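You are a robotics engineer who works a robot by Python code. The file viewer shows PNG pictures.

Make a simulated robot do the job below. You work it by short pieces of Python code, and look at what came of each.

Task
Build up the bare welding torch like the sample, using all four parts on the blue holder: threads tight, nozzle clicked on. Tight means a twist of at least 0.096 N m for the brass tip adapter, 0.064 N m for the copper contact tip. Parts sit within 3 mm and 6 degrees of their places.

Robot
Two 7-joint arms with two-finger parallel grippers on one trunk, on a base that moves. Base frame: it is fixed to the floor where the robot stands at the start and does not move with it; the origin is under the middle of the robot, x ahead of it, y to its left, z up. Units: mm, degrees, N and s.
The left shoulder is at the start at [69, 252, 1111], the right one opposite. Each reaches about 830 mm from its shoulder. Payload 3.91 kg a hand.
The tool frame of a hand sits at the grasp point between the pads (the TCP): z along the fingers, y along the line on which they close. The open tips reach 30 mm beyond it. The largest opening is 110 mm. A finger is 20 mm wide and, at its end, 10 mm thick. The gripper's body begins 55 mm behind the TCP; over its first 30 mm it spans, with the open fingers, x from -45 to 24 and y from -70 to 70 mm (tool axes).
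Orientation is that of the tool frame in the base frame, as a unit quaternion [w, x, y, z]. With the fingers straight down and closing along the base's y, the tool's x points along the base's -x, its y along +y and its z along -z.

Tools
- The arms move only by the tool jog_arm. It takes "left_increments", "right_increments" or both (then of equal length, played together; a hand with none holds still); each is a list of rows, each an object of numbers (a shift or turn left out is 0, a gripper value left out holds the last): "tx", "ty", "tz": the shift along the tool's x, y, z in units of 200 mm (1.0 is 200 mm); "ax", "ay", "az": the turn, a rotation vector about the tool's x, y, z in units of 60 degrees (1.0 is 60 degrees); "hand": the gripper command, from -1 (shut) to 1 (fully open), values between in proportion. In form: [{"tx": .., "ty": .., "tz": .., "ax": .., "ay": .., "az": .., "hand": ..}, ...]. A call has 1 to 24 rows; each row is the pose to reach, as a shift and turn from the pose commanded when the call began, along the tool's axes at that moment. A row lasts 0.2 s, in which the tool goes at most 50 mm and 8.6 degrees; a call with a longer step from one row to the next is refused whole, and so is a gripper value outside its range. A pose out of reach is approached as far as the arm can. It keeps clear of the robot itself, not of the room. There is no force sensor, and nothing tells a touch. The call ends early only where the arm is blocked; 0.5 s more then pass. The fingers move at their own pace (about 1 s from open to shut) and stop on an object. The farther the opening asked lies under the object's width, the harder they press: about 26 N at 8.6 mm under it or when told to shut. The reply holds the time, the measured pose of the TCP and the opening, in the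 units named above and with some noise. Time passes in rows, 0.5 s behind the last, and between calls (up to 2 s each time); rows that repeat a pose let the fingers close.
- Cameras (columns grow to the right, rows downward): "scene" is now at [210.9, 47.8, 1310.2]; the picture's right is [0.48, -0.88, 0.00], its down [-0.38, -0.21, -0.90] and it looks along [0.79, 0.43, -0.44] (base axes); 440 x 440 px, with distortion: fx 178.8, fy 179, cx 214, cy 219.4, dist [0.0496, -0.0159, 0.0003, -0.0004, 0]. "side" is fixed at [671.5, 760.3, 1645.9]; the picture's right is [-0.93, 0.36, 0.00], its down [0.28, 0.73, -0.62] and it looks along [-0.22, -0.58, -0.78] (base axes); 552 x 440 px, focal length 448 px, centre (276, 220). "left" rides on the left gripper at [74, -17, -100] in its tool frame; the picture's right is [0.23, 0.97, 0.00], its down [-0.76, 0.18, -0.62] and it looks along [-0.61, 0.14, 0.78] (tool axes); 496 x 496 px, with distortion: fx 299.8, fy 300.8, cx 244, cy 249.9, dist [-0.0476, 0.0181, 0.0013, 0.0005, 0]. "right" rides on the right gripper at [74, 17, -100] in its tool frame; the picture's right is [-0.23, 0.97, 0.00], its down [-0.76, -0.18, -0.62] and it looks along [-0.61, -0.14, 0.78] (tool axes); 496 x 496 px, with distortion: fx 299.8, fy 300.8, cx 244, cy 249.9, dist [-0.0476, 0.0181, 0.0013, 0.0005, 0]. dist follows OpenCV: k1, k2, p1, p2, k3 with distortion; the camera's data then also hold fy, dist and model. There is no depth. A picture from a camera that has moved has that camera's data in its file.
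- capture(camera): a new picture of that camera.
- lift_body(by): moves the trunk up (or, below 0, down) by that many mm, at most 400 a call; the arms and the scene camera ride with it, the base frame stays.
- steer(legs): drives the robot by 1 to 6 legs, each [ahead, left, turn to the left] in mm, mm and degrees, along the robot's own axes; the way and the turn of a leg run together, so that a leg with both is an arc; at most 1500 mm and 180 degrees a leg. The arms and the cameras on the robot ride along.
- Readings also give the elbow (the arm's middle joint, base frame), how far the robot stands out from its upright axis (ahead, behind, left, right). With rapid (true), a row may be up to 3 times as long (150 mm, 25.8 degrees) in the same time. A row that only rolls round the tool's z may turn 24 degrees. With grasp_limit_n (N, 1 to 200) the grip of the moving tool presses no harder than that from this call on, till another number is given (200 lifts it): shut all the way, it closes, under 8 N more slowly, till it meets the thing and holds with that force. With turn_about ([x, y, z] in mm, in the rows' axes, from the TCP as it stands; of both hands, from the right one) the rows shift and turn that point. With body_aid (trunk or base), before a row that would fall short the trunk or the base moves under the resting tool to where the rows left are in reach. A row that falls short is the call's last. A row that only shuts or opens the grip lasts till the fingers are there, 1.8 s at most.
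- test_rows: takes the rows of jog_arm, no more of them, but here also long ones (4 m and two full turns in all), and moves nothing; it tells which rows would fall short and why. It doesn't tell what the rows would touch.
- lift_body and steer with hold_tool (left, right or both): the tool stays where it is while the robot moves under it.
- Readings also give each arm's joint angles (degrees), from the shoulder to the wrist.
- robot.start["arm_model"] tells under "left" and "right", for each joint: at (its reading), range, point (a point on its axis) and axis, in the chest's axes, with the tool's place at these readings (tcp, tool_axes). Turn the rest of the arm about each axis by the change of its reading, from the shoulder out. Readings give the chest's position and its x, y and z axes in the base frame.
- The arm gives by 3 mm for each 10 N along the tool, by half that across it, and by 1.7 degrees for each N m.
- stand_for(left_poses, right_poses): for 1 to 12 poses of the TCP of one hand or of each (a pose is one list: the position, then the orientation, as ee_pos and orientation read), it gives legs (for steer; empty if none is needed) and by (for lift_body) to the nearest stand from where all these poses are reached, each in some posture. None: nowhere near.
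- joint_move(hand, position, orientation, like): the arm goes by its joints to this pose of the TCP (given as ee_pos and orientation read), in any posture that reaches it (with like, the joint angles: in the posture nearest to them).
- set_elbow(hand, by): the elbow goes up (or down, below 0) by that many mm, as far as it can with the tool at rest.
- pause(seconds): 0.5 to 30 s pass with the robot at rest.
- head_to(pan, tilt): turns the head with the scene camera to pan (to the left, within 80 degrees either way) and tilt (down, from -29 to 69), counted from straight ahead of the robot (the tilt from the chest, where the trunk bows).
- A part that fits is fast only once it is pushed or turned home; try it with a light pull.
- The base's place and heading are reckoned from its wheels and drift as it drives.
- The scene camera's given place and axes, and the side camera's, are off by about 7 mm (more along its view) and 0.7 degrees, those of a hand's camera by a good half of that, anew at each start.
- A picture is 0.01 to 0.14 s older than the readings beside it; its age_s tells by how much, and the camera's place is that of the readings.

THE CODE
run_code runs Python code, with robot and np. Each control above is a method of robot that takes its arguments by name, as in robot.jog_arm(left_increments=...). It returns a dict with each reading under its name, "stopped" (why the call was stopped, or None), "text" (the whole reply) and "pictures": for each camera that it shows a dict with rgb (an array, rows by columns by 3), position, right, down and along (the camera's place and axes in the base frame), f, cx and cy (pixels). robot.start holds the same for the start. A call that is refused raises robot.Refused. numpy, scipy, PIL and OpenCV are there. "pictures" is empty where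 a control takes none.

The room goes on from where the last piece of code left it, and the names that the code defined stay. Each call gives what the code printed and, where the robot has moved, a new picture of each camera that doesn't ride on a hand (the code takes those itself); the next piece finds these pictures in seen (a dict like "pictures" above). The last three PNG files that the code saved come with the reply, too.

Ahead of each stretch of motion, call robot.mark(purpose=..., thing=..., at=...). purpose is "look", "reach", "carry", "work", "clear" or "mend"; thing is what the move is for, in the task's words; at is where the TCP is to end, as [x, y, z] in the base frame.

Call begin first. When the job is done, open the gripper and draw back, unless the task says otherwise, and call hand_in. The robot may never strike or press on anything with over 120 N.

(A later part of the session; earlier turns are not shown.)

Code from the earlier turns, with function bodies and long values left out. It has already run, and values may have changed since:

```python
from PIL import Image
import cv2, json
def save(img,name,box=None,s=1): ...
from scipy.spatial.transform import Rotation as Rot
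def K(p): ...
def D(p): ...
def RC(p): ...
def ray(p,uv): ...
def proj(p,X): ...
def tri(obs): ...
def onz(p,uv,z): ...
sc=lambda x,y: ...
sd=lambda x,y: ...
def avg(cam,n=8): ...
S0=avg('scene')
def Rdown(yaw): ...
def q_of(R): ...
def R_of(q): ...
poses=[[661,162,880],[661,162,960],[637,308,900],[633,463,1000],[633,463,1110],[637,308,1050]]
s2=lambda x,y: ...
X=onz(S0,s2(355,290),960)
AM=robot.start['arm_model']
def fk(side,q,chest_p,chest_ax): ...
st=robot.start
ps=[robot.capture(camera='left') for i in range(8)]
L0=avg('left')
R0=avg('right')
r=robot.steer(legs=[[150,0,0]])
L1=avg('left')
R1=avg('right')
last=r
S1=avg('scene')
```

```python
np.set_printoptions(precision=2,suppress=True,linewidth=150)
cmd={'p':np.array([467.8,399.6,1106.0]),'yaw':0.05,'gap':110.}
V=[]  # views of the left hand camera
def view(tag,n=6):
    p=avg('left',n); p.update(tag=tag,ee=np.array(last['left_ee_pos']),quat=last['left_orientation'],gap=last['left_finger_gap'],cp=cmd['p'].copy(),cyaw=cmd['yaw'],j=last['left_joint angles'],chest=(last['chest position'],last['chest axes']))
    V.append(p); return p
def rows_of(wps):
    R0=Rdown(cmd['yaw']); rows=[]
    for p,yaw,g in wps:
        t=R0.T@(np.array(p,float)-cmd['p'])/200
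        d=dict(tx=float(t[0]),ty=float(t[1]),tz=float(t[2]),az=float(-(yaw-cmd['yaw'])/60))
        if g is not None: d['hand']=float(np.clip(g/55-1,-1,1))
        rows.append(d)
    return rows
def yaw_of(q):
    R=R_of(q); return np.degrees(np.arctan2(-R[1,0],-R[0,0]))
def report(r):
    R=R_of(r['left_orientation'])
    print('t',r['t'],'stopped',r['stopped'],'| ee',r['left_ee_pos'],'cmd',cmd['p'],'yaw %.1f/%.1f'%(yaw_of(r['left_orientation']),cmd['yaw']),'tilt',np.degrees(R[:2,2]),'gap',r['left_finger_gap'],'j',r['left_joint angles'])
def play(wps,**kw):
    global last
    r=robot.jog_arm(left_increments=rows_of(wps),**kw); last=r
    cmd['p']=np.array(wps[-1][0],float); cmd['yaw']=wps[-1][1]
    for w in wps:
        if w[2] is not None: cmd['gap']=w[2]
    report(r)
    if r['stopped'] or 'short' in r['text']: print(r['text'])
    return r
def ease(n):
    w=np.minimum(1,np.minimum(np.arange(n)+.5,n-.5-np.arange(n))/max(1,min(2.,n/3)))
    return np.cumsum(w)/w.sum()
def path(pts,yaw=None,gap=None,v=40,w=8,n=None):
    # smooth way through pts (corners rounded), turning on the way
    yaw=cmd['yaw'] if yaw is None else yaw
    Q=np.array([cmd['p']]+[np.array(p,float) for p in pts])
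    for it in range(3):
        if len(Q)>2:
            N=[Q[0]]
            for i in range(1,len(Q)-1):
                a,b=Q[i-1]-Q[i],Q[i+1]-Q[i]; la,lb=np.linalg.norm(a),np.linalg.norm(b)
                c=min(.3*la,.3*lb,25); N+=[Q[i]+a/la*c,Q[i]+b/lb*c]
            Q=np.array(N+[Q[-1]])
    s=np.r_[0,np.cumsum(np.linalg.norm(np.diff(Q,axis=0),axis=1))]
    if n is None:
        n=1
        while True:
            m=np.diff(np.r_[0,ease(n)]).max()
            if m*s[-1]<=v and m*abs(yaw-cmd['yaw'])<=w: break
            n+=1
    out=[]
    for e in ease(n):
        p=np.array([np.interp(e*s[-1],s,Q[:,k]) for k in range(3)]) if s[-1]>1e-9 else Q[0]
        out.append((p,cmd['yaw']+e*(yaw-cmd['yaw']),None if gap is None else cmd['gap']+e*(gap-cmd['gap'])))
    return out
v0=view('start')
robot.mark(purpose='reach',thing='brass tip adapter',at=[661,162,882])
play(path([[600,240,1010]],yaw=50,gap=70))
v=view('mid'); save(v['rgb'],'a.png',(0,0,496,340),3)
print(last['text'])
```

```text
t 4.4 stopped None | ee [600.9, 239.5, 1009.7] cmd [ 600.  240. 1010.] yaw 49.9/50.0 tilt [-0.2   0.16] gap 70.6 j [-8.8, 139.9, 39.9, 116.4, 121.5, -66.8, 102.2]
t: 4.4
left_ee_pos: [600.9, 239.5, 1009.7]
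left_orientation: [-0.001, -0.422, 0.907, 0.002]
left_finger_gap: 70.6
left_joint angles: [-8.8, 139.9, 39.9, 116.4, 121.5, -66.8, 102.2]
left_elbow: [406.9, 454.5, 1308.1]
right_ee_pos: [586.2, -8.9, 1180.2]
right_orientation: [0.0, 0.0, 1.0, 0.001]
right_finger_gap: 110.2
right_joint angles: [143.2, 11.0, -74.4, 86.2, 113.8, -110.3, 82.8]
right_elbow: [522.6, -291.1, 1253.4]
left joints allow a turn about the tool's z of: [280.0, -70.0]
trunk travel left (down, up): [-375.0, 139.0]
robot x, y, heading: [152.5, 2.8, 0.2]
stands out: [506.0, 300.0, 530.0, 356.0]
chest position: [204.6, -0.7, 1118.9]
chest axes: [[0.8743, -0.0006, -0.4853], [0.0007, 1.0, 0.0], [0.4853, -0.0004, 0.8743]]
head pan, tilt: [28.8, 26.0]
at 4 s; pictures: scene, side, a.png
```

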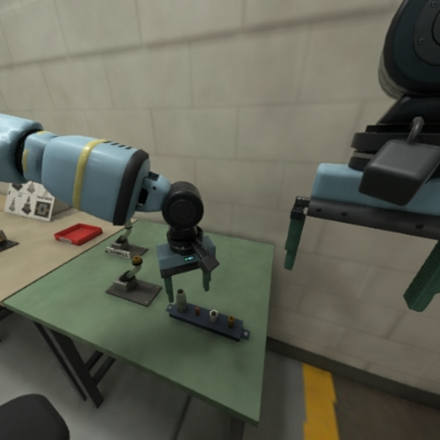

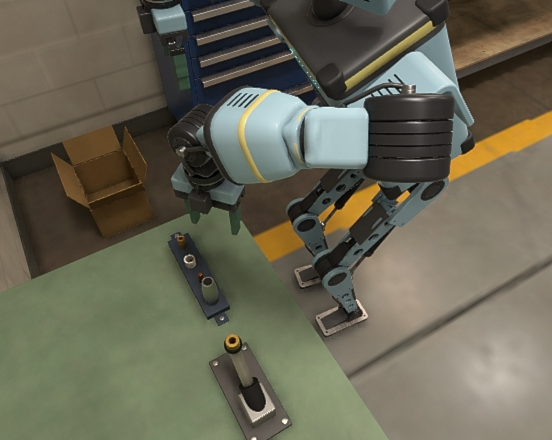

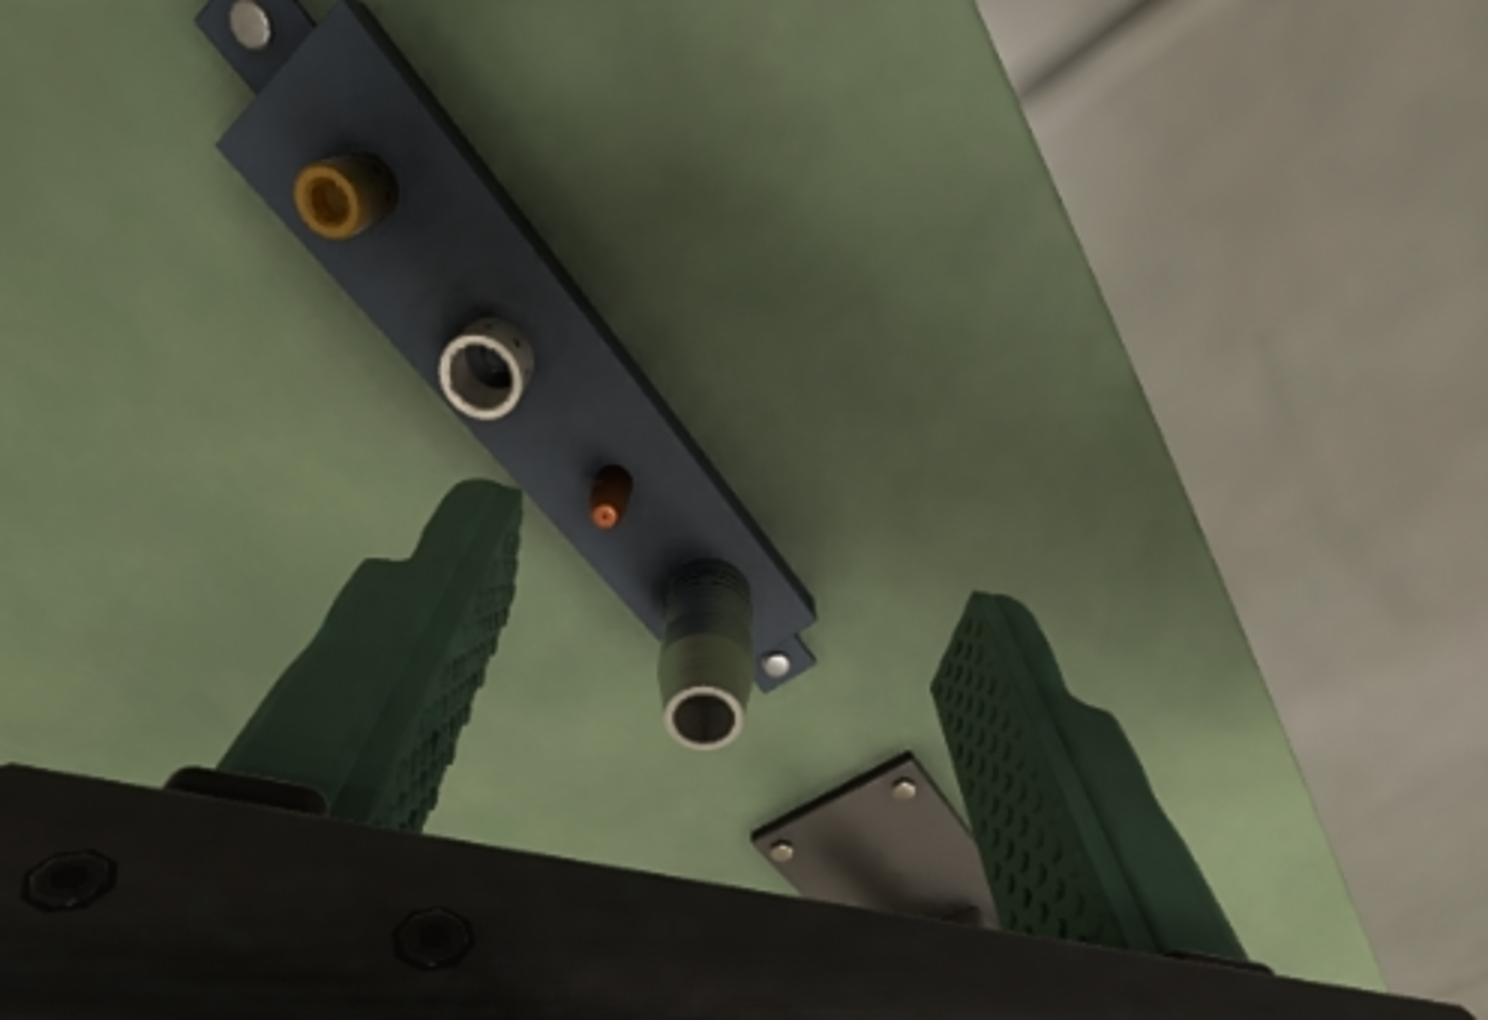

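```python
S2=avg('scene',10); save(S2['rgb'],'a.png',(0,170,110,260),10)
def gam(img,g=0.6): return (255*(img/255.)**g).astype(np.uint8)
save(gam(v['rgb']),'b.png',(80,35,270,260),6)
m=lambda x,y:(x/3-.5,y/3-.5)
rr=lambda x,y:(330+x/8-.5,50+y/8-.5)
ll=lambda x,y:(110+x/5-.5,180+y/5-.5)
for k,(a,b) in dict(ad=((328,201),(424,606)),df=((482,377),(712,495)),tp=((605,516),(1041,370)),sR=((250,22),(118,628))).items():
    print(k,*tri([(v,m(*a)),(R1,rr(*b))]))
for k,(a,b) in dict(nz=((703,718),(149,291)),sL=((775,663),(368,141)),p1=((903,788),(637,137)),p2=((781,851),(624,305))).items():
    print(k,*tri([(v,m(*a)),(v0,ll(*b))]))
print(*tri([(v,m(250,22)),(v0,(44/2-.5,397/2-.5))]))
print(onz(v0,ll(768,573),969))
```

```text
ad [656.96 154.73 888.57] [2.7, 2.7]
df [651.34 200.82 883.37] [2.6, 2.6]
tp [639.36 241.27 895.75] [2.2, 2.2]
sR [663.21 116.3  851.05] [2.9, 2.9]
nz [641.92 303.83 901.14] [1.0, 1.0]
sL [635.76 345.8  820.33] [0.4, 0.4]
p1 [613.33 422.75 825.63] [0.4, 0.4]
p2 [673.76 431.82 826.25] [0.7, 0.7]
[671.19 110.3  821.38] [0.2, 0.2]
[634.57 460.85 969.  ]
at 4 s; pictures: a.png, b.png
```

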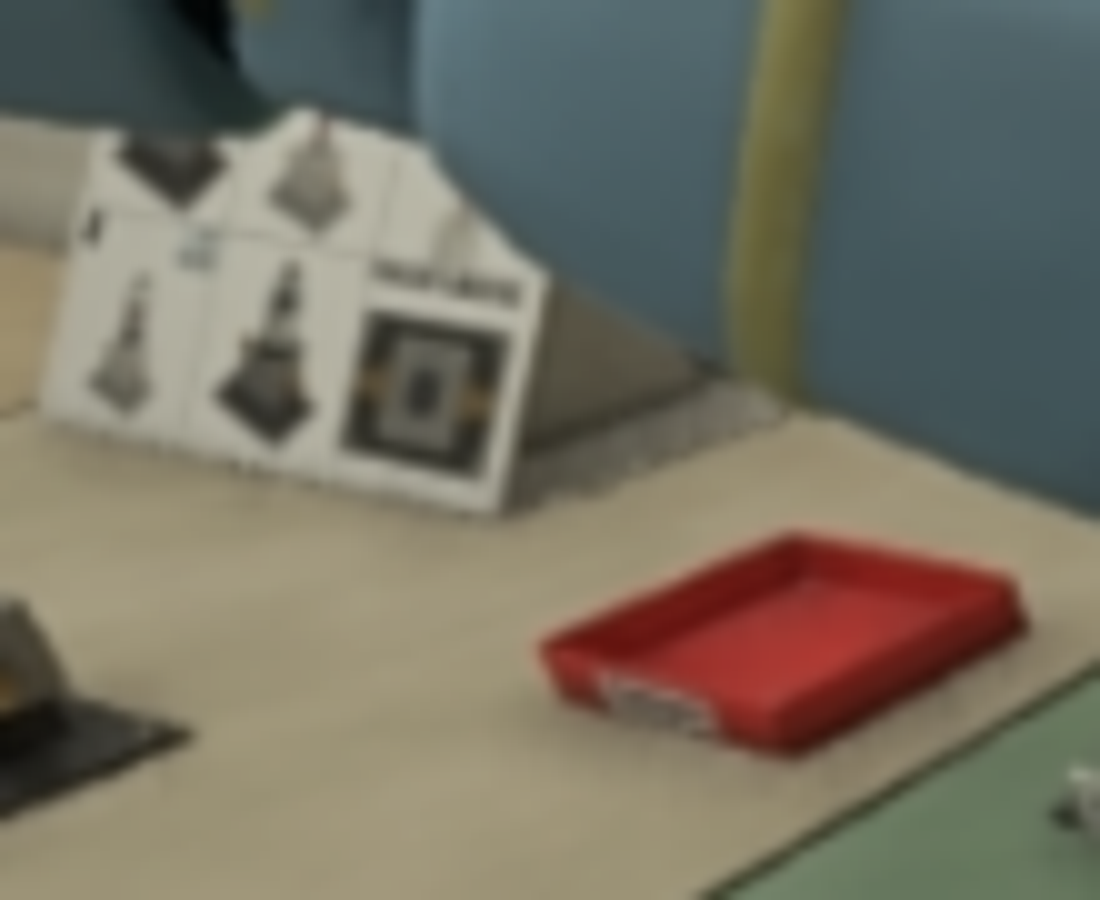

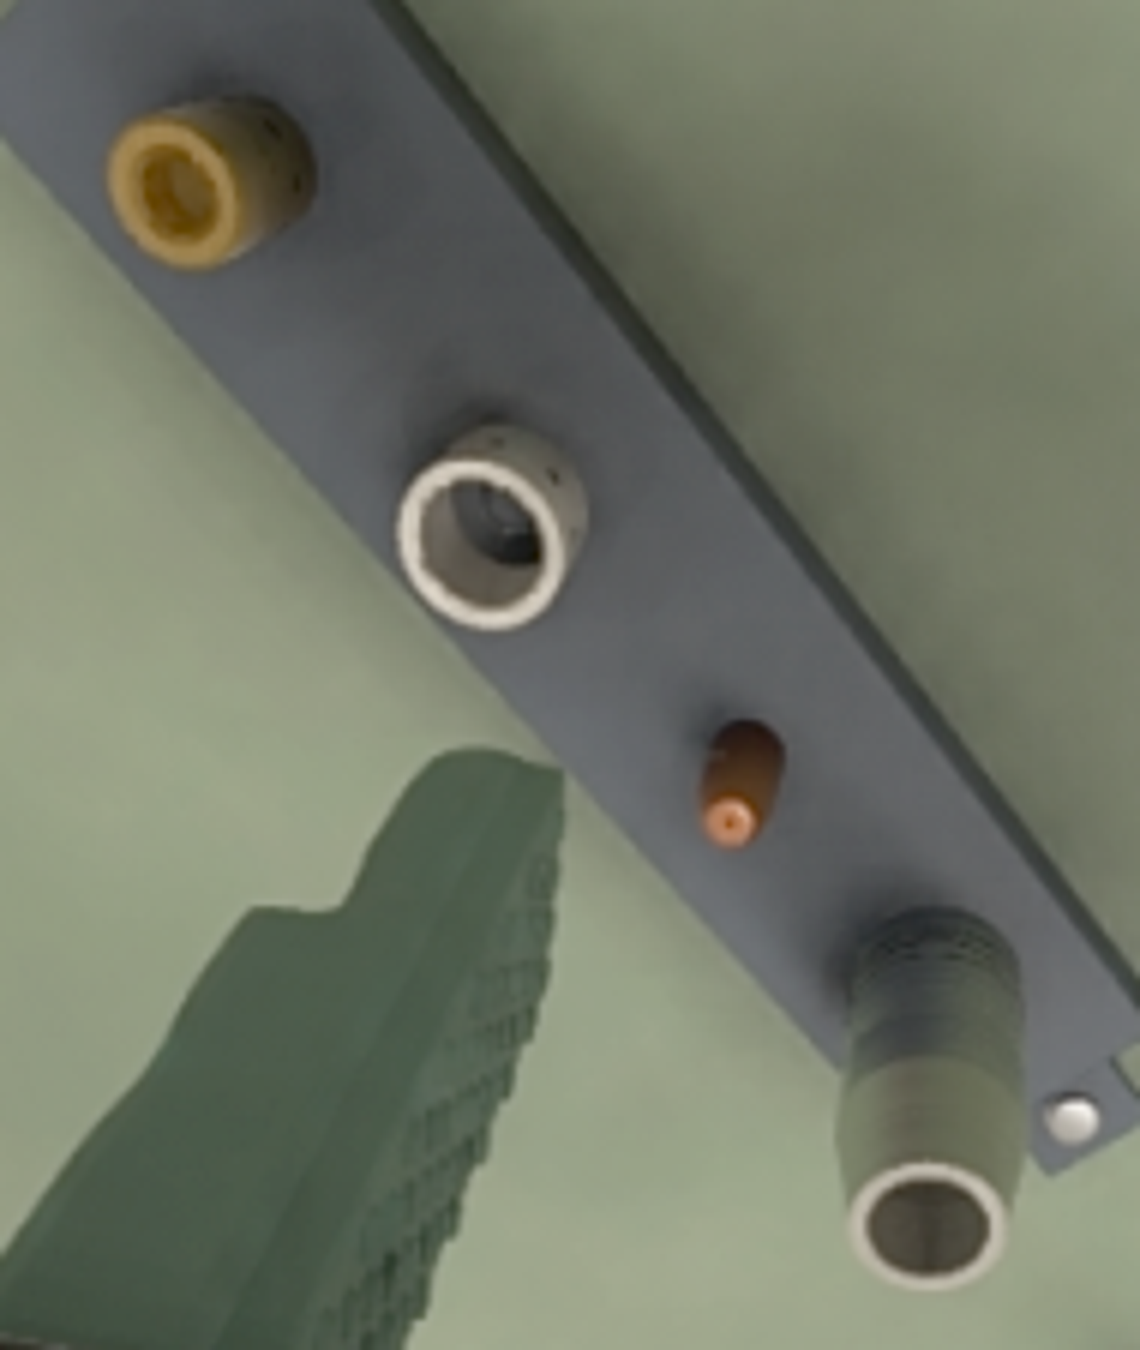

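```python
print(onz(v,m(328,201),863))
play(path([[663,153,925]],yaw=80,gap=34))
v2=view('pre_ad'); save(gam(v2['rgb'],.75),'a.png',(0,0,496,340),3)
print([l for l in last['text'].split('\n') if 'allow' in l])
```

```text
[664.21 152.77 863.  ]
t 6.4 stopped None | ee [663.9, 154.4, 923.7] cmd [663. 153. 925.] yaw 80.2/80.0 tilt [-0.16  0.01] gap 34.2 j [-44.4, 146.9, 68.5, 101.3, 101.6, -75.7, 144.4]
["left joints allow a turn about the tool's z of: [310.0, -20.0]"]
at 6 s; pictures: scene, side, a.png
```

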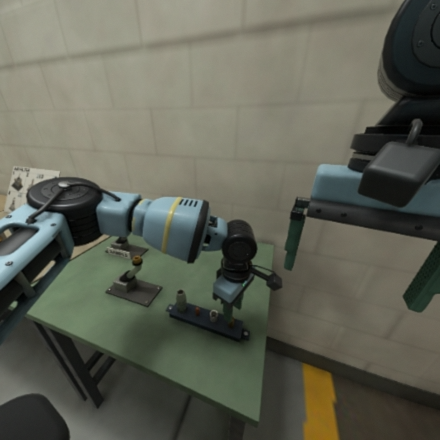

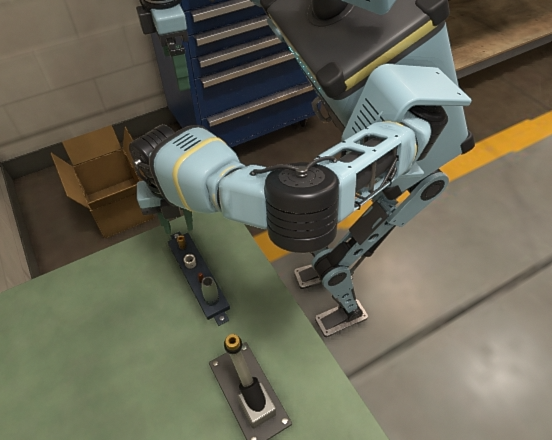

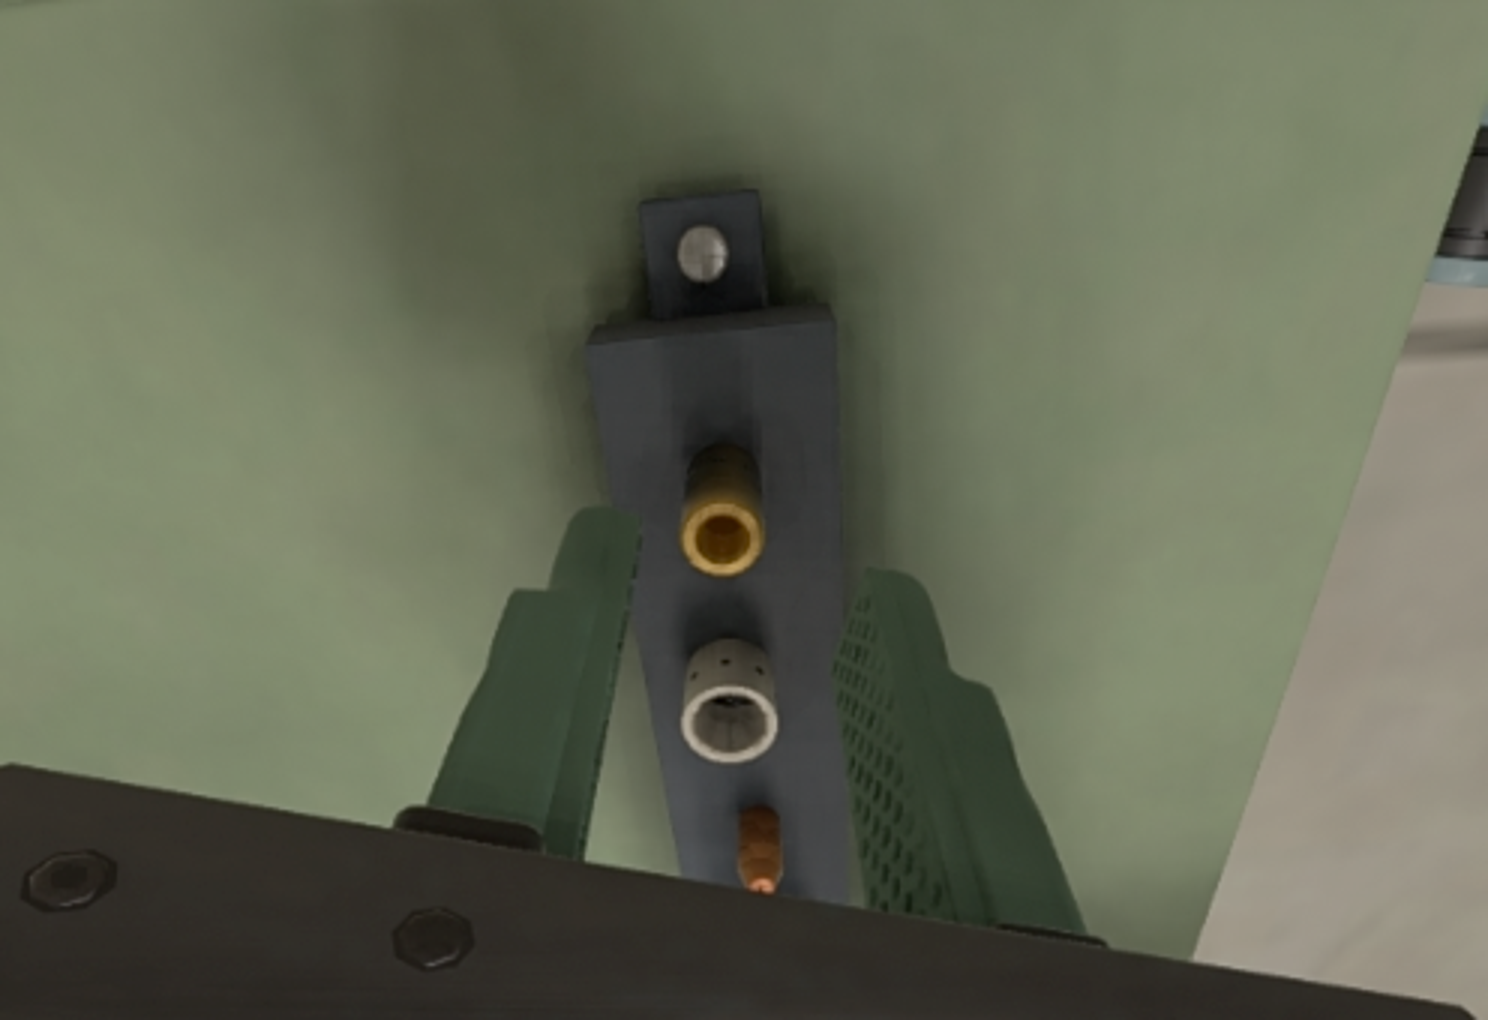

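```python
def crop(p,c,h,s,g=.6,grid=False):
    x0,y0=int(c[0]-h),int(c[1]-h)
    im=Image.fromarray(gam(p['rgb'],g)).crop((x0,y0,x0+2*h,y0+2*h)).resize((2*h*s,2*h*s),Image.BICUBIC)
    return np.array(im),(x0,y0)
rowsI=[]
for p,cs in((v0,[(120,170),(356,222)]),(v,[(168,178),(322,214)]),(v2,[(207,186),(288,206)])):
    a=[crop(p,c,25,10) for c in cs]; print([x[1] for x in a]); rowsI.append(np.vstack([x[0] for x in a]))
Image.fromarray(np.hstack(rowsI)).save('a.png')
save(gam(v2['rgb']),'b.png',(185,55,295,305),6)
```

```text
[(95, 145), (331, 197)]
[(143, 153), (297, 189)]
[(182, 161), (263, 181)]
at 6 s; pictures: a.png, b.png
```

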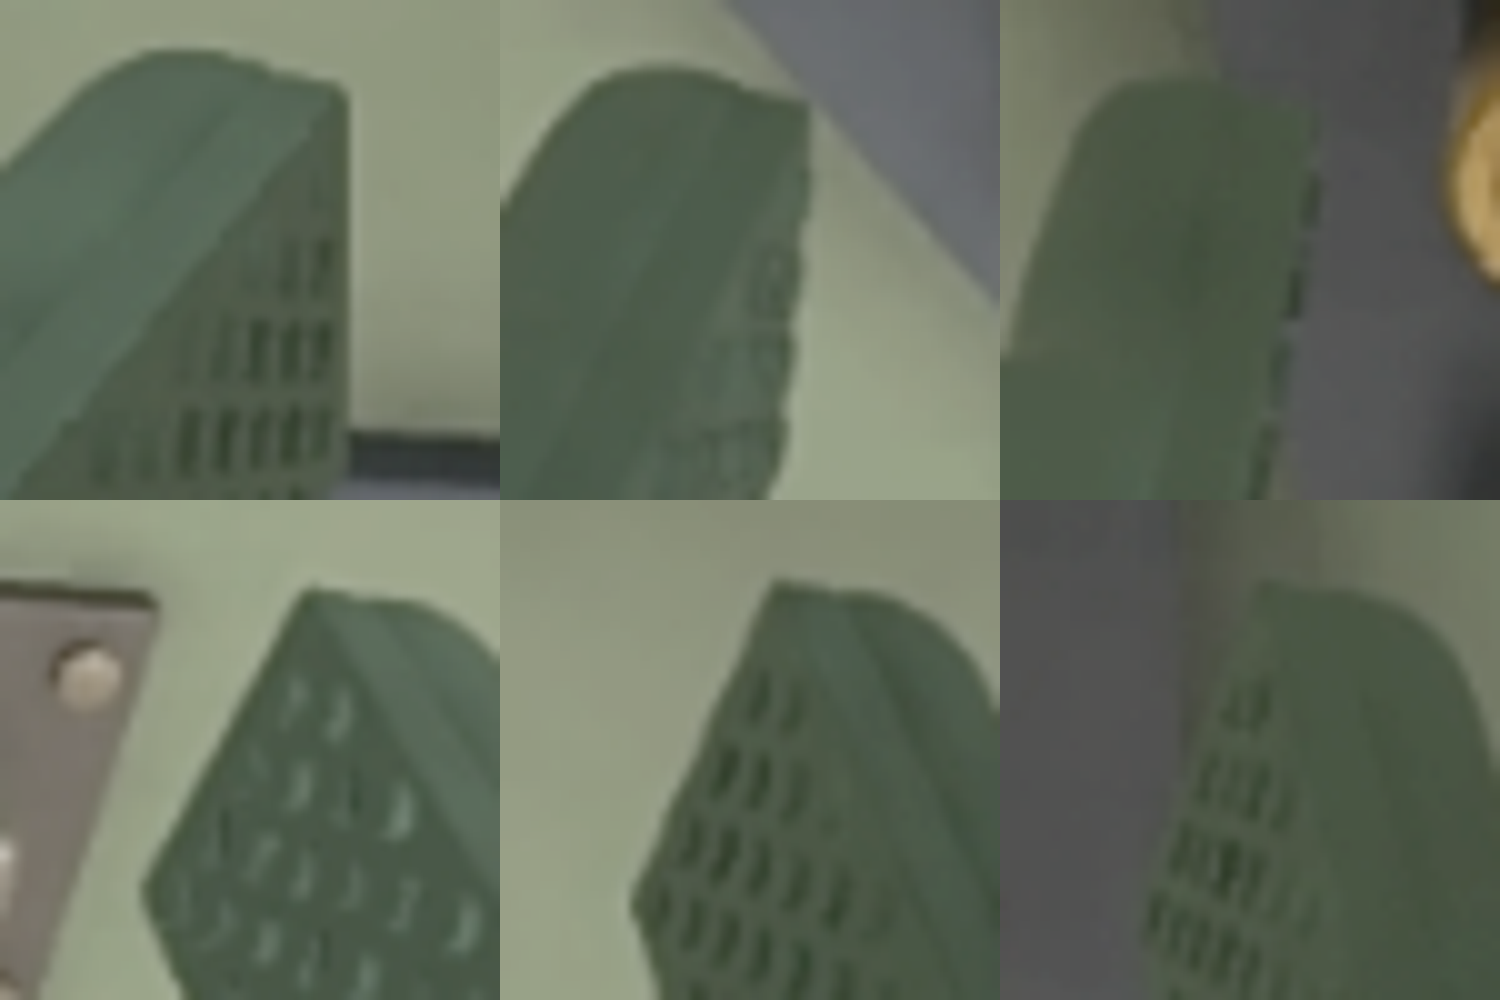

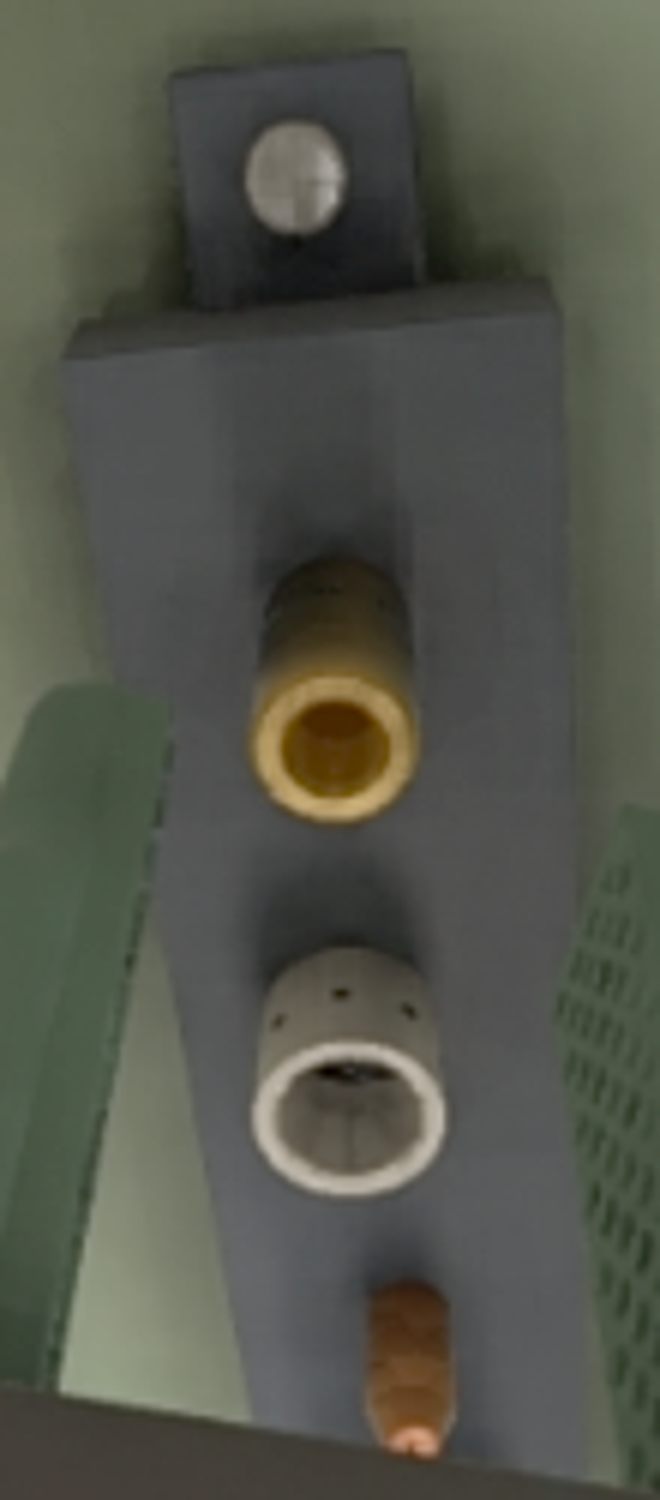

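```python
from scipy.optimize import least_squares
from scipy.ndimage import map_coordinates, gaussian_filter
KK=K(v0); DD=D(v0)
def undist(uv): return cv2.undistortPointsIter(np.array(uv,float).reshape(-1,1,2),KK,DD,None,None,(3,50,1e-10))[:,0]
def orth(M):
    U,_,W=np.linalg.svd(M); return U@W
RCN=orth(np.mean([RC(p)@R_of(p['quat']) for p in V],0))  # tool -> cam
TCN=np.array([74.,-17,-100]); print(RCN)
def prior_pose(p):
    R1_=R_of(p['quat']); R2_=orth(RC(p).T@RCN); R=orth(R1_+2*R2_)
    a=p['ee']; b=p['position']-R@TCN
    return ((a+b+p['cp'])/3 if not p.get('contact') else (a+b)/2),R
for p in V: print(p['tag'],p['ee']-p['cp'],p['position']-prior_pose(p)[1]@TCN-p['cp'],np.degrees(Rot.from_matrix(prior_pose(p)[1]@Rdown(p['cyaw']).T).as_rotvec()))
# observations
PO=[]   # (view, landmark, uv, sigma)
FO=[]   # (gap, side, near, uv)
CO=[]   # (view, landmark, radius name, uv points)
FO+=[(110.1,-1,1,(129.3,153.5)),(110.1,1,1,(361.0,205.2)),(110.1,1,-1,(344.5,235.5)),(70.5,-1,1,(173.7,162.8)),(70.5,1,1,(324.0,196.4)),(70.5,1,-1,(309.5,229.0)),(34.2,-1,1,(213.7,171.3)),(34.2,1,1,(288.3,188.2)),(34.2,1,-1,(276.3,222.5))]
z6=lambda x,y:(80+x/6-.5,35+y/6-.5); y6=lambda x,y:(185+x/6-.5,55+y/6-.5)
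PO+=[(0,'nz',ll(149,291),.4),(0,'sL',ll(368,141),.3),(0,'p1',ll(637,137),.3),(0,'p2',ll(624,305),.3),(0,'sR',(21.5,198),.5),(0,'to',ll(768,573),.5),
 (1,'nz',z6(928,1226),.3),(1,'sL',z6(1072,1118),.3),(1,'p1',m(903,788),.4),(1,'p2',m(781,851),.4),(1,'sR',m(250,22),.4),(1,'ad',z6(178,190),.3),(1,'df',z6(481,544),.3),(1,'tp',z6(729,823),.3),(1,'hBR',m(216,146),.5),
 (2,'sR',y6(296,178),.3),(2,'ad',y6(334,748),.3),(2,'df',y6(349,1117),.3),(2,'tp',y6(413,1442),.6),(2,'hBR',y6(62,358),.5)]
LM=dict(nz=[642,304,901],sL=[636,346,820],p1=[613,423,826],p2=[674,432,826],sR=[671,110,821],to=[634.5,461,965],ad=[664,153,863],df=[657,203,855],tp=[649,252,859],hBR=[690,130,832])
LM={k:np.array(x,float) for k,x in LM.items()}
RAD={}; HE=np.zeros(6); FP=np.array([10.,30.,0.]); DP={}
def he(h=None):
    h=HE if h is None else h
    return TCN+h[:3], RCN@Rot.from_rotvec(np.radians(h[3:])).as_matrix()
def pose(i,d=None):
    p=V[i]
    if 'pp' not in p: p['pp']=prior_pose(p)
    t,R=p['pp']; d=DP.get(i,np.zeros(6)) if d is None else d
    return t+d[:3], Rot.from_rotvec(np.radians(d[3:])).as_matrix()@R
def cam(i,d=None,h=None):
    t,R=pose(i,d); tc,Rc=he(h); M=Rc@R.T
    return dict(position=t+R@tc,right=M[0],down=M[1],along=M[2],f=v0['f'],fy=v0['fy'],cx=v0['cx'],cy=v0['cy'],dist=DD,rgb=V[i]['rgb'])
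def tcam(i=None):
    tc,M=he(); return dict(position=tc,right=M[0],down=M[1],along=M[2],f=v0['f'],fy=v0['fy'],cx=v0['cx'],cy=v0['cy'],dist=DD,rgb=None if i is None else V[i]['rgb'])
def BA(verbose=True):
    global HE,FP
    ln=sorted({o[1] for o in PO}|{o[1] for o in CO}); rn=sorted({o[2] for o in CO}); vs=sorted({o[0] for o in PO}|{o[0] for o in CO})
    x0=np.r_[HE,FP,np.concatenate([DP.get(i,np.zeros(6)) for i in vs]),np.concatenate([LM[k] for k in ln]),[RAD[k] for k in rn]]
    pu=[undist(o[2])[0] for o in PO]; fu=[undist(o[3])[0] for o in FO]; cu=[undist(o[3]) for o in CO]
    L0_={k:LM[k].copy() for k in ln}
    def unpack(x):
        o=9; d={i:x[o+6*j:o+6*j+6] for j,i in enumerate(vs)}; o+=6*len(vs)
        L={k:x[o+3*j:o+3*j+3] for j,k in enumerate(ln)}; o+=3*len(ln)
        return x[:6],x[6:9],d,L,dict(zip(rn,x[o:]))
    def res(x,parts=False):
        h,fp,d,L,Rr=unpack(x); tc,Rc=he(h); C={}
        for i in vs:
            t,R=pose(i,d[i]); C[i]=(t+R@tc,Rc@R.T)
        a=[h[:3]/4,h[3:]/.4,[(fp[0]-10)/1.5,(fp[1]-30)/.5,fp[2]/.5]]+[d[i]/np.array([.5,.5,.5,.06,.06,.06]) for i in vs]+[(L[k]-L0_[k])/50 for k in ln]
        b=[];c=[];e=[]
        for o,u in zip(PO,pu):
            X=C[o[0]][1]@(L[o[1]]-C[o[0]][0]); b.append((X[:2]/X[2]-u)*300/o[3])
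        for o,u in zip(FO,fu):
            X=Rc@(np.array([o[2]*fp[0],o[1]*(o[0]/2+fp[2]),fp[1]])-tc); c.append((X[:2]/X[2]-u)*300/.35)
        for o,u in zip(CO,cu):
            t,M=C[o[0]]; dd=np.c_[u,np.ones(len(u))]@M; s=(L[o[1]][2]-t[2])/dd[:,2]; X=t+dd*s[:,None]
            e.append((np.linalg.norm(X[:,:2]-L[o[1]][:2],axis=1)-Rr[o[2]])*300/s/(.12*np.sqrt(len(u))))
        if parts: return b,c,e
        return np.concatenate(a+b+c+e)
    s=least_squares(res,x0,loss='soft_l1',f_scale=2)
    h,fp,d,L,Rr=unpack(s.x); HE=h.copy();FP=fp.copy();DP.update(d);LM.update(L);RAD.update(Rr)
    sg=unpack(np.sqrt(np.diag(np.linalg.inv(s.jac.T@s.jac))))
    if verbose:
        print('cost %.1f'%s.cost,'HE',HE,'+-',sg[0],'FP',FP)
        for i in vs: print(' view',i,V[i]['tag'],'pose-cmd',pose(i)[0]-V[i]['cp'],'d',d[i])
        for k in ln: print(' ',k,L[k],'+-',sg[3][k])
        print(' rad',{k:round(float(x),2) for k,x in Rr.items()})
        b,c,e=res(s.x,True)
        print(' big point res',[(o[0],o[1],(x*o[3]).round(2)) for o,x in zip(PO,b) if np.abs(x).max()>1.5])
        print(' finger res max px',np.abs(np.array(c)*.35).max().round(2),' circle rms px',[(o[0],o[2],round(float(np.sqrt((x**2).sum())*.12),2)) for o,x in zip(CO,e)])
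BA()
```

```text
[[ 0.23  0.97  0.  ]
 [-0.76  0.18 -0.62]
 [-0.61  0.14  0.78]]
start [0.3 0.2 0. ] [-0.94 -0.77 -0.56] [-0.06 -0.04 -0.02]
mid [ 0.9 -0.5 -0.3] [ 0.37 -1.05 -0.87] [ 0.14  0.22 -0.18]
pre_ad [ 0.9  1.4 -1.3] [ 1.81  1.19 -1.51] [-0.01  0.1   0.23]
cost 12.2 HE [-5.52 -0.59  0.97 -0.06 -0.07  0.29] +- [0.56 0.44 0.7  0.16 0.2  0.1 ] FP [ 9.76 29.99  0.86]
 view 0 start pose-cmd [-0.1  -0.02 -0.1 ] d [ 0.12  0.17  0.09  0.01 -0.    0.  ]
 view 1 mid pose-cmd [ 0.37 -0.7  -0.67] d [-0.06 -0.18 -0.29 -0.02  0.    0.02]
 view 2 pre_ad pose-cmd [ 0.84  0.87 -0.75] d [-0.06  0.01  0.18  0.01 -0.   -0.01]
  ad [666.88 157.46 865.8 ] +- [0.45 0.57 1.4 ]
  df [662.56 208.22 855.89] +- [0.45 0.68 1.44]
  hBR [696.01 132.03 835.28] +- [0.62 0.61 1.96]
  nz [644.01 305.79 905.01] +- [0.63 0.72 1.2 ]
  p1 [615.54 422.63 829.63] +- [0.89 0.89 1.55]
  p2 [674.85 431.84 830.33] +- [1.   0.98 1.68]
  sL [637.49 346.97 825.56] +- [0.79 0.83 1.47]
  sR [673.46 115.79 826.75] +- [0.49 0.58 1.89]
  to [638.76 461.35 969.45] +- [34.76 11.53 34.16]
  tp [651.63 256.11 861.9 ] +- [0.54 0.87 1.62]
 rad {}
 big point res []
 finger res max px 0.61  circle rms px []
at 6 s; pictures: none, as the robot has not moved
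```

```python
def chan(img,mode):
    f=img.astype(float)
    if mode=='lum': return f.mean(2)
    if mode=='red': return f[...,0]
    if mode=='rb': return f[...,0]-f[...,2]
    if mode=='rg': return f[...,0]-f[...,1]
def edges(c,C,r,sign,a0=0,a1=360,mode='red',rng=1.6,n=48,minq=0.3):
    # a: 0 = side of the circle facing the camera; sign=+1: brighter outward
    I=gaussian_filter(chan(c['rgb'],mode),.4); C=np.array(C,float)
    d=c['position'][:2]-C[:2]; ph=np.arctan2(d[1],d[0]); out=[];qs=[]
    for a in np.radians(np.linspace(a0,a1,n,endpoint=False))+ph:
        e=lambda a:C+r*np.array([np.cos(a),np.sin(a),0])
        u,u1,u0,uc=proj(c,[e(a),e(a+.01),e(a-.01),C]); t=u1-u0; nn=np.array([t[1],-t[0]]);nn/=np.linalg.norm(nn)
        if nn@(u-uc)<0: nn=-nn
        s=np.arange(-rng-.5,rng+.51,.05); pr=map_coordinates(I,[(u[1]+s*nn[1]),(u[0]+s*nn[0])],order=3,mode='nearest')
        g=sign*(pr[20:]-pr[:-20]); k=g.argmax()
        if 0<k<len(g)-1: out.append(u+s[k+10]*nn); qs.append(g[k])
    out=np.array(out);qs=np.array(qs); return out[qs>minq*np.median(qs)]
def circ(c,C,r,n=60):
    a=np.linspace(0,2*np.pi,n); return proj(c,np.array(C)+r*np.c_[np.cos(a),np.sin(a),0*a])
def fitc(c,pts,z):
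    X=np.array([onz(c,u,z) for u in pts])[:,:2]
    f=lambda x:np.linalg.norm(X-x[:2],axis=1)-x[2]
    s=least_squares(f,np.r_[X.mean(0),5],loss='soft_l1',f_scale=.15); return s.x
def show(c,ctr,h,s,lines=(),pts=(),g=.6):
    im,(x0,y0)=crop(c,ctr,h,s,g); im=im.copy()
    T=lambda u:((np.array(u)+.5-[x0,y0])*s*16).round().astype(np.int32)
    for l in lines: cv2.polylines(im,[T(l)],False,(0,255,255),1,cv2.LINE_AA,4)
    for q in pts:
        for u in np.atleast_2d(q): cv2.circle(im,tuple(int(k) for k in T(u)),24,(255,0,255),-1,cv2.LINE_AA,4)
    return im
def addc(i,lm,rn,sign,r0,**kw):
    c=cam(i); RAD.setdefault(rn,r0); C=LM[lm].copy(); r_=RAD[rn]
    for it in range(2):
        e=edges(c,C,r_,sign,**kw); x=fitc(c,e,C[2]); C[:2]=x[:2]; r_=x[2]
    CO[:]=[o for o in CO if not(o[0]==i and o[2]==rn)]; CO.append((i,lm,rn,e)); print(i,rn,x,len(e)); return e
ims=[]
for i in(1,2):
    row=[]
    for lm,ri,ro in(('ad',5,7.5),('df',8.3,10.3)):
        e1=addc(i,lm,lm+'_i',1,ri); e2=addc(i,lm,lm+'_o',-1,ro,**(dict(a0=70,a1=290) if lm=='ad' else {}))
        row.append(show(cam(i),proj(cam(i),LM[lm])[0]-[0,4],25,10,pts=[e1,e2]))
    ims.append(np.hstack(row))
for i in(0,1):
    e1=addc(i,'nz','nz_i',1,8); e2=addc(i,'nz','nz_o',-1,10)
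    ims[i]=np.hstack([ims[i],show(cam(i),proj(cam(i),LM['nz'])[0],25,10,pts=[e1,e2])])
Image.fromarray(np.vstack(ims)).save('a.png')
BA()
```

```text
1 ad_i [667.07 157.79   4.9 ] 48
1 ad_o [667.41 157.63   7.41] 48
1 df_i [662.64 208.48   8.69] 48
1 df_o [662.82 208.54  11.08] 48
2 ad_i [666.91 157.79   5.17] 48
2 ad_o [667.02 157.8    7.26] 48
2 df_i [662.39 208.34   8.63] 48
2 df_o [662.4  208.74  11.08] 48
0 nz_i [645.14 305.28   8.53] 48
0 nz_o [645.19 305.19  11.27] 42
1 nz_i [644.37 306.29   8.69] 48
1 nz_o [644.36 306.31  11.05] 48
cost 63.3 HE [-5.7  -0.83  0.92  0.03 -0.15  0.31] +- [0.52 0.39 0.7  0.14 0.18 0.09] FP [ 9.76 29.99  0.87]
 view 0 start pose-cmd [-0.16 -0.09 -0.17] d [ 0.05  0.1   0.02  0.01  0.   -0.  ]
 view 1 mid pose-cmd [ 0.31 -0.57 -0.67] d [-0.11 -0.06 -0.28 -0.01  0.01  0.02]
 view 2 pre_ad pose-cmd [ 0.96  0.83 -0.67] d [ 0.05 -0.04  0.26  0.01 -0.   -0.02]
  ad [667.03 157.85 865.33] +- [0.43 0.52 1.25]
  df [662.45 208.64 855.62] +- [0.42 0.6  1.28]
  hBR [696.11 132.14 834.34] +- [0.6  0.59 1.77]
  nz [643.78 305.81 905.85] +- [0.52 0.57 1.01]
  p1 [615.13 422.96 829.39] +- [0.83 0.84 1.52]
  p2 [674.48 432.19 829.98] +- [0.95 0.92 1.64]
  sL [637.14 347.32 825.14] +- [0.73 0.76 1.42]
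  sR [673.48 115.83 825.71] +- [0.49 0.57 1.65]
  to [638.51 461.45 969.23] +- [34.66 11.57 34.15]
  tp [651.5  256.42 861.39] +- [0.52 0.81 1.53]
 rad {'ad_i': 5.07, 'ad_o': 7.43, 'df_i': 8.67, 'df_o': 11.08, 'nz_i': 8.6, 'nz_o': 11.06}
 big point res [(0, 'nz', array([-0.37,  1.16])), (1, 'ad', array([-0.2 ,  0.95]))]
 finger res max px 0.59  circle rms px [(1, 'ad_i', 0.8), (1, 'ad_o', 0.33), (1, 'df_i', 0.24), (1, 'df_o', 0.16), (2, 'ad_i', 0.28), (2, 'ad_o', 0.28), (2, 'df_i', 0.31), (2, 'df_o', 0.25), (0, 'nz_i', 0.14), (0, 'nz_o', 0.41), (1, 'nz_i', 0.11), (1, 'nz_o', 0.23)]
at 6 s; pictures: a.png
```

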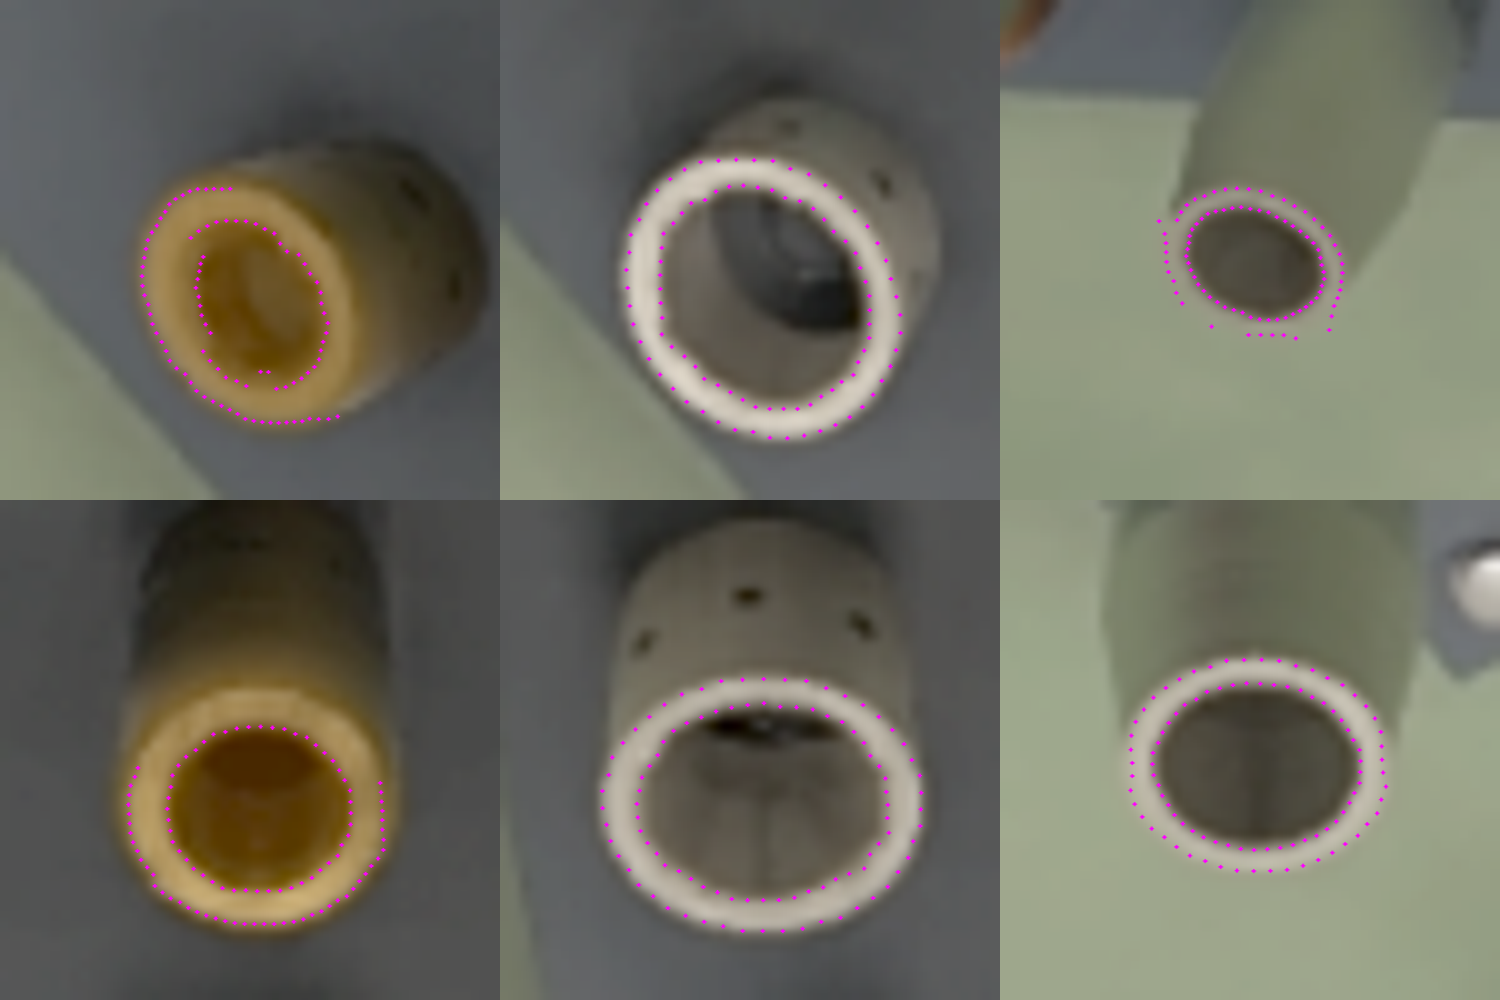

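```python
play(path([[666.1,157.0,900],[666.1,157.0,876]],v=20))
v3=view('at_ad'); c=cam(3)
print(pose(3)[0])
Image.fromarray(show(c,(250,215),90,6,lines=[circ(c,LM['ad'],7.4),circ(c,LM['df'],11)],pts=[proj(c,[LM['sR'],LM['hBR']])])).save('a.png')
```

```text
t 7.5 stopped None | ee [664.5, 157.4, 876.3] cmd [666.1 157.  876. ] yaw 80.2/80.0 tilt [-0.16  0.01] gap 34.2 j [-50.7, 146.9, 68.1, 100.5, 95.9, -72.7, 145.1]
[665.49 157.04 875.97]
at 7 s; pictures: scene, side, a.png
```

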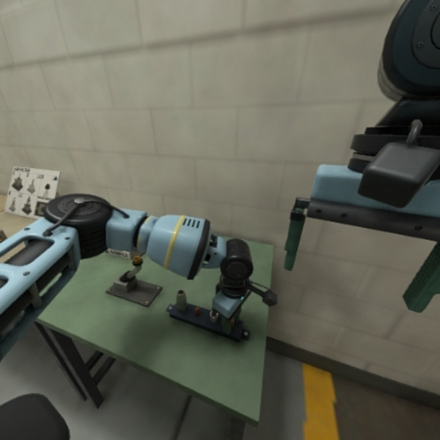

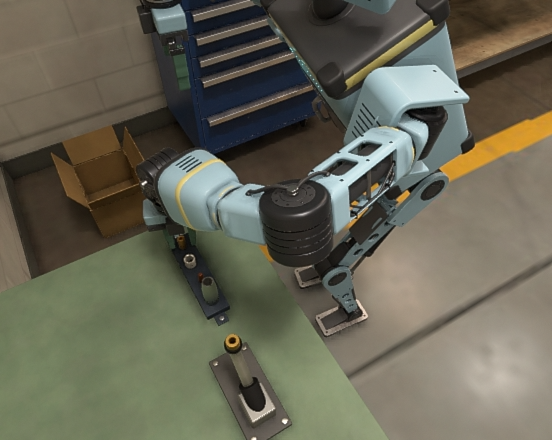

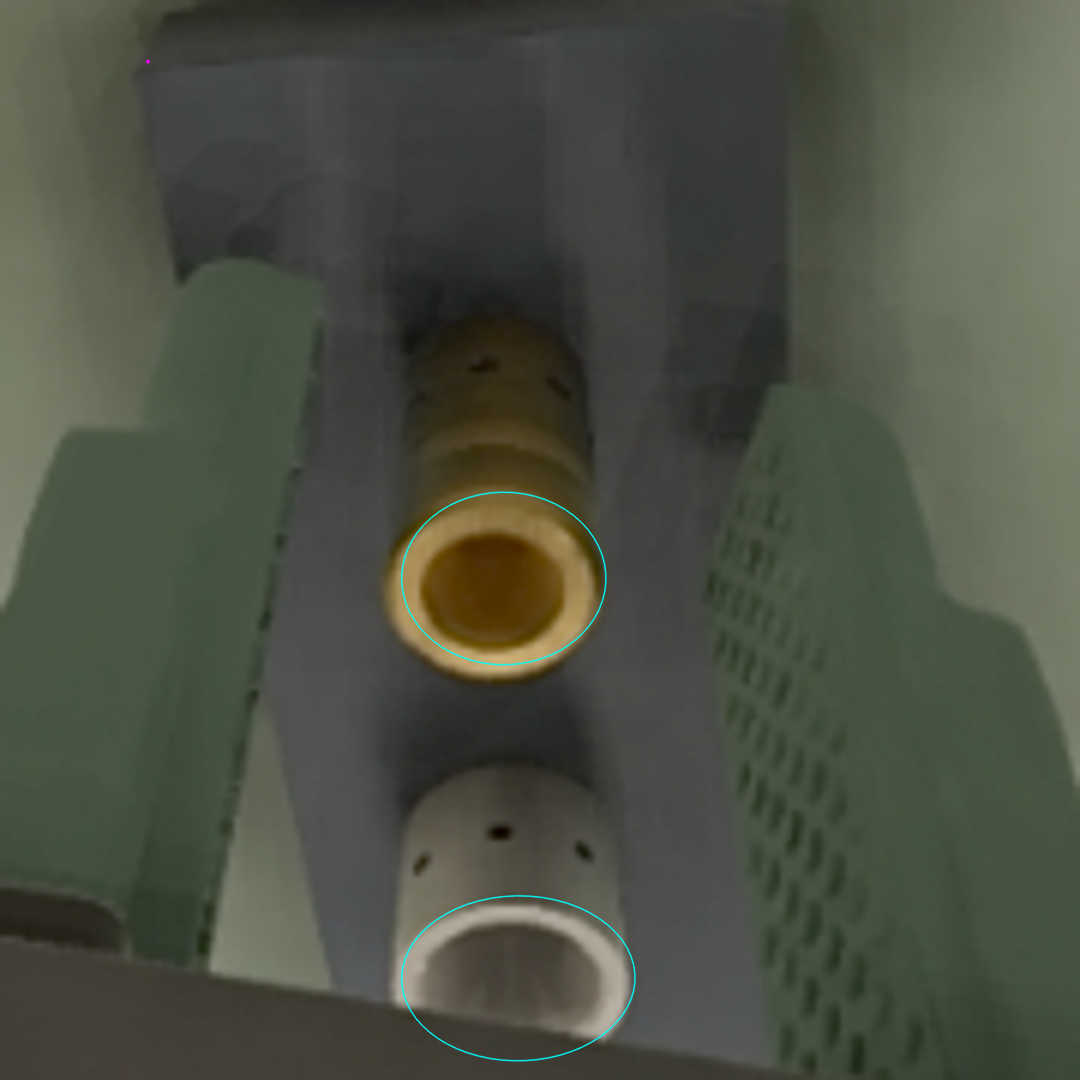

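```python
w6=lambda x,y:(160+x/6-.5,125+y/6-.5)
def blob(c,u,rad):
    return show(c,u,rad,12)
PO+=[(3,'ad',w6(492,590),.4),(3,'hBR',w6(134,76),.5)]
BA(False)
# screw heads as circles
for i in(1,2,3):
    addc(i,'sR','sR_o',-1,4.5,mode='lum',rng=2.5)
PO[:]=[o for o in PO if not(o[1] in('ad','df','nz') or (o[1]=='sR' and o[0]>0))]
e1=addc(3,'ad','ad_i',1,5); e2=addc(3,'ad','ad_o',-1,7.4,a0=70,a1=290); e3=addc(3,'df','df_o',-1,11,a0=-80,a1=80,rng=2.5); e4=addc(3,'df','df_i',1,8.6,a0=-80,a1=80,rng=2.5)
CO[:]=[o for o in CO if not(o[0]==1 and o[2]=='ad_i') and not (o[0]==0 and o[2]=='nz_o')]
BA()
def intool(i,X):
    t,R=pose(i); return R.T@(np.array(X)-t)
print('adapter in tool',intool(3,LM['ad']),intool(2,LM['ad']))
c=cam(3); A=LM['ad']
Image.fromarray(show(c,(245,210),55,10,lines=[circ(c,A-[0,0,h],7.8) for h in(1,30)],pts=[e1,e2])).save('a.png')
```

```text
1 sR_o [673.99 116.58   4.64] 48
2 sR_o [674.08 116.26   4.72] 48
3 sR_o [674.1  116.3    4.68] 48
3 ad_i [667.26 158.3    5.24] 48
3 ad_o [667.23 158.38   7.28] 48
3 df_o [662.63 209.44  11.29] 48
3 df_i [662.6  208.63   8.54] 48
cost 55.3 HE [-5.41 -0.87  1.08  0.04 -0.02  0.31] +- [0.49 0.35 0.7  0.12 0.16 0.09] FP [ 9.77 29.98  0.87]
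 view 0 start pose-cmd [-0.23 -0.04 -0.25] d [-0.01  0.15 -0.06  0.02  0.    0.  ]
 view 1 mid pose-cmd [ 0.55 -0.74 -0.51] d [ 0.13 -0.22 -0.12 -0.02 -0.01  0.01]
 view 2 pre_ad pose-cmd [ 1.22  1.2  -0.62] d [ 0.32  0.33  0.31  0.02 -0.01  0.01]
 view 3 at_ad pose-cmd [-1.07 -0.22 -0.15] d [-0.46 -0.26 -0.12 -0.01  0.02 -0.02]
  ad [667.32 157.87 866.47] +- [0.35 0.47 1.01]
  df [662.7  208.65 856.47] +- [0.35 0.54 1.02]
  hBR [696.32 132.47 835.7 ] +- [0.47 0.51 1.39]
  nz [644.27 305.95 905.94] +- [0.49 0.55 0.95]
  p1 [615.63 423.17 829.71] +- [0.78 0.79 1.42]
  p2 [675.02 432.42 830.37] +- [0.92 0.87 1.52]
  sL [637.68 347.51 825.38] +- [0.68 0.7  1.32]
  sR [674.09 116.4  826.11] +- [0.39 0.45 1.27]
  to [638.73 461.61 969.52] +- [34.74 11.6  34.06]
  tp [651.76 256.27 862.21] +- [0.47 0.75 1.31]
 rad {'ad_i': 5.18, 'ad_o': 7.28, 'df_i': 8.7, 'df_o': 11.01, 'nz_i': 8.62, 'nz_o': 10.99, 'sR_o': 4.69}
 big point res []
 finger res max px 0.57  circle rms px [(1, 'ad_o', 0.3), (1, 'df_i', 0.25), (1, 'df_o', 0.14), (2, 'ad_i', 0.16), (2, 'ad_o', 0.23), (2, 'df_i', 0.34), (2, 'df_o', 0.24), (0, 'nz_i', 0.14), (1, 'nz_i', 0.11), (1, 'nz_o', 0.2), (1, 'sR_o', 0.23), (2, 'sR_o', 0.34), (3, 'sR_o', 0.48), (3, 'ad_i', 0.14), (3, 'ad_o', 0.25), (3, 'df_o', 0.61), (3, 'df_i', 0.25)]
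adapter in tool [-1.46 -2.09  9.37] [-4.15 -2.53 57.91]
at 7 s; pictures: a.png
```

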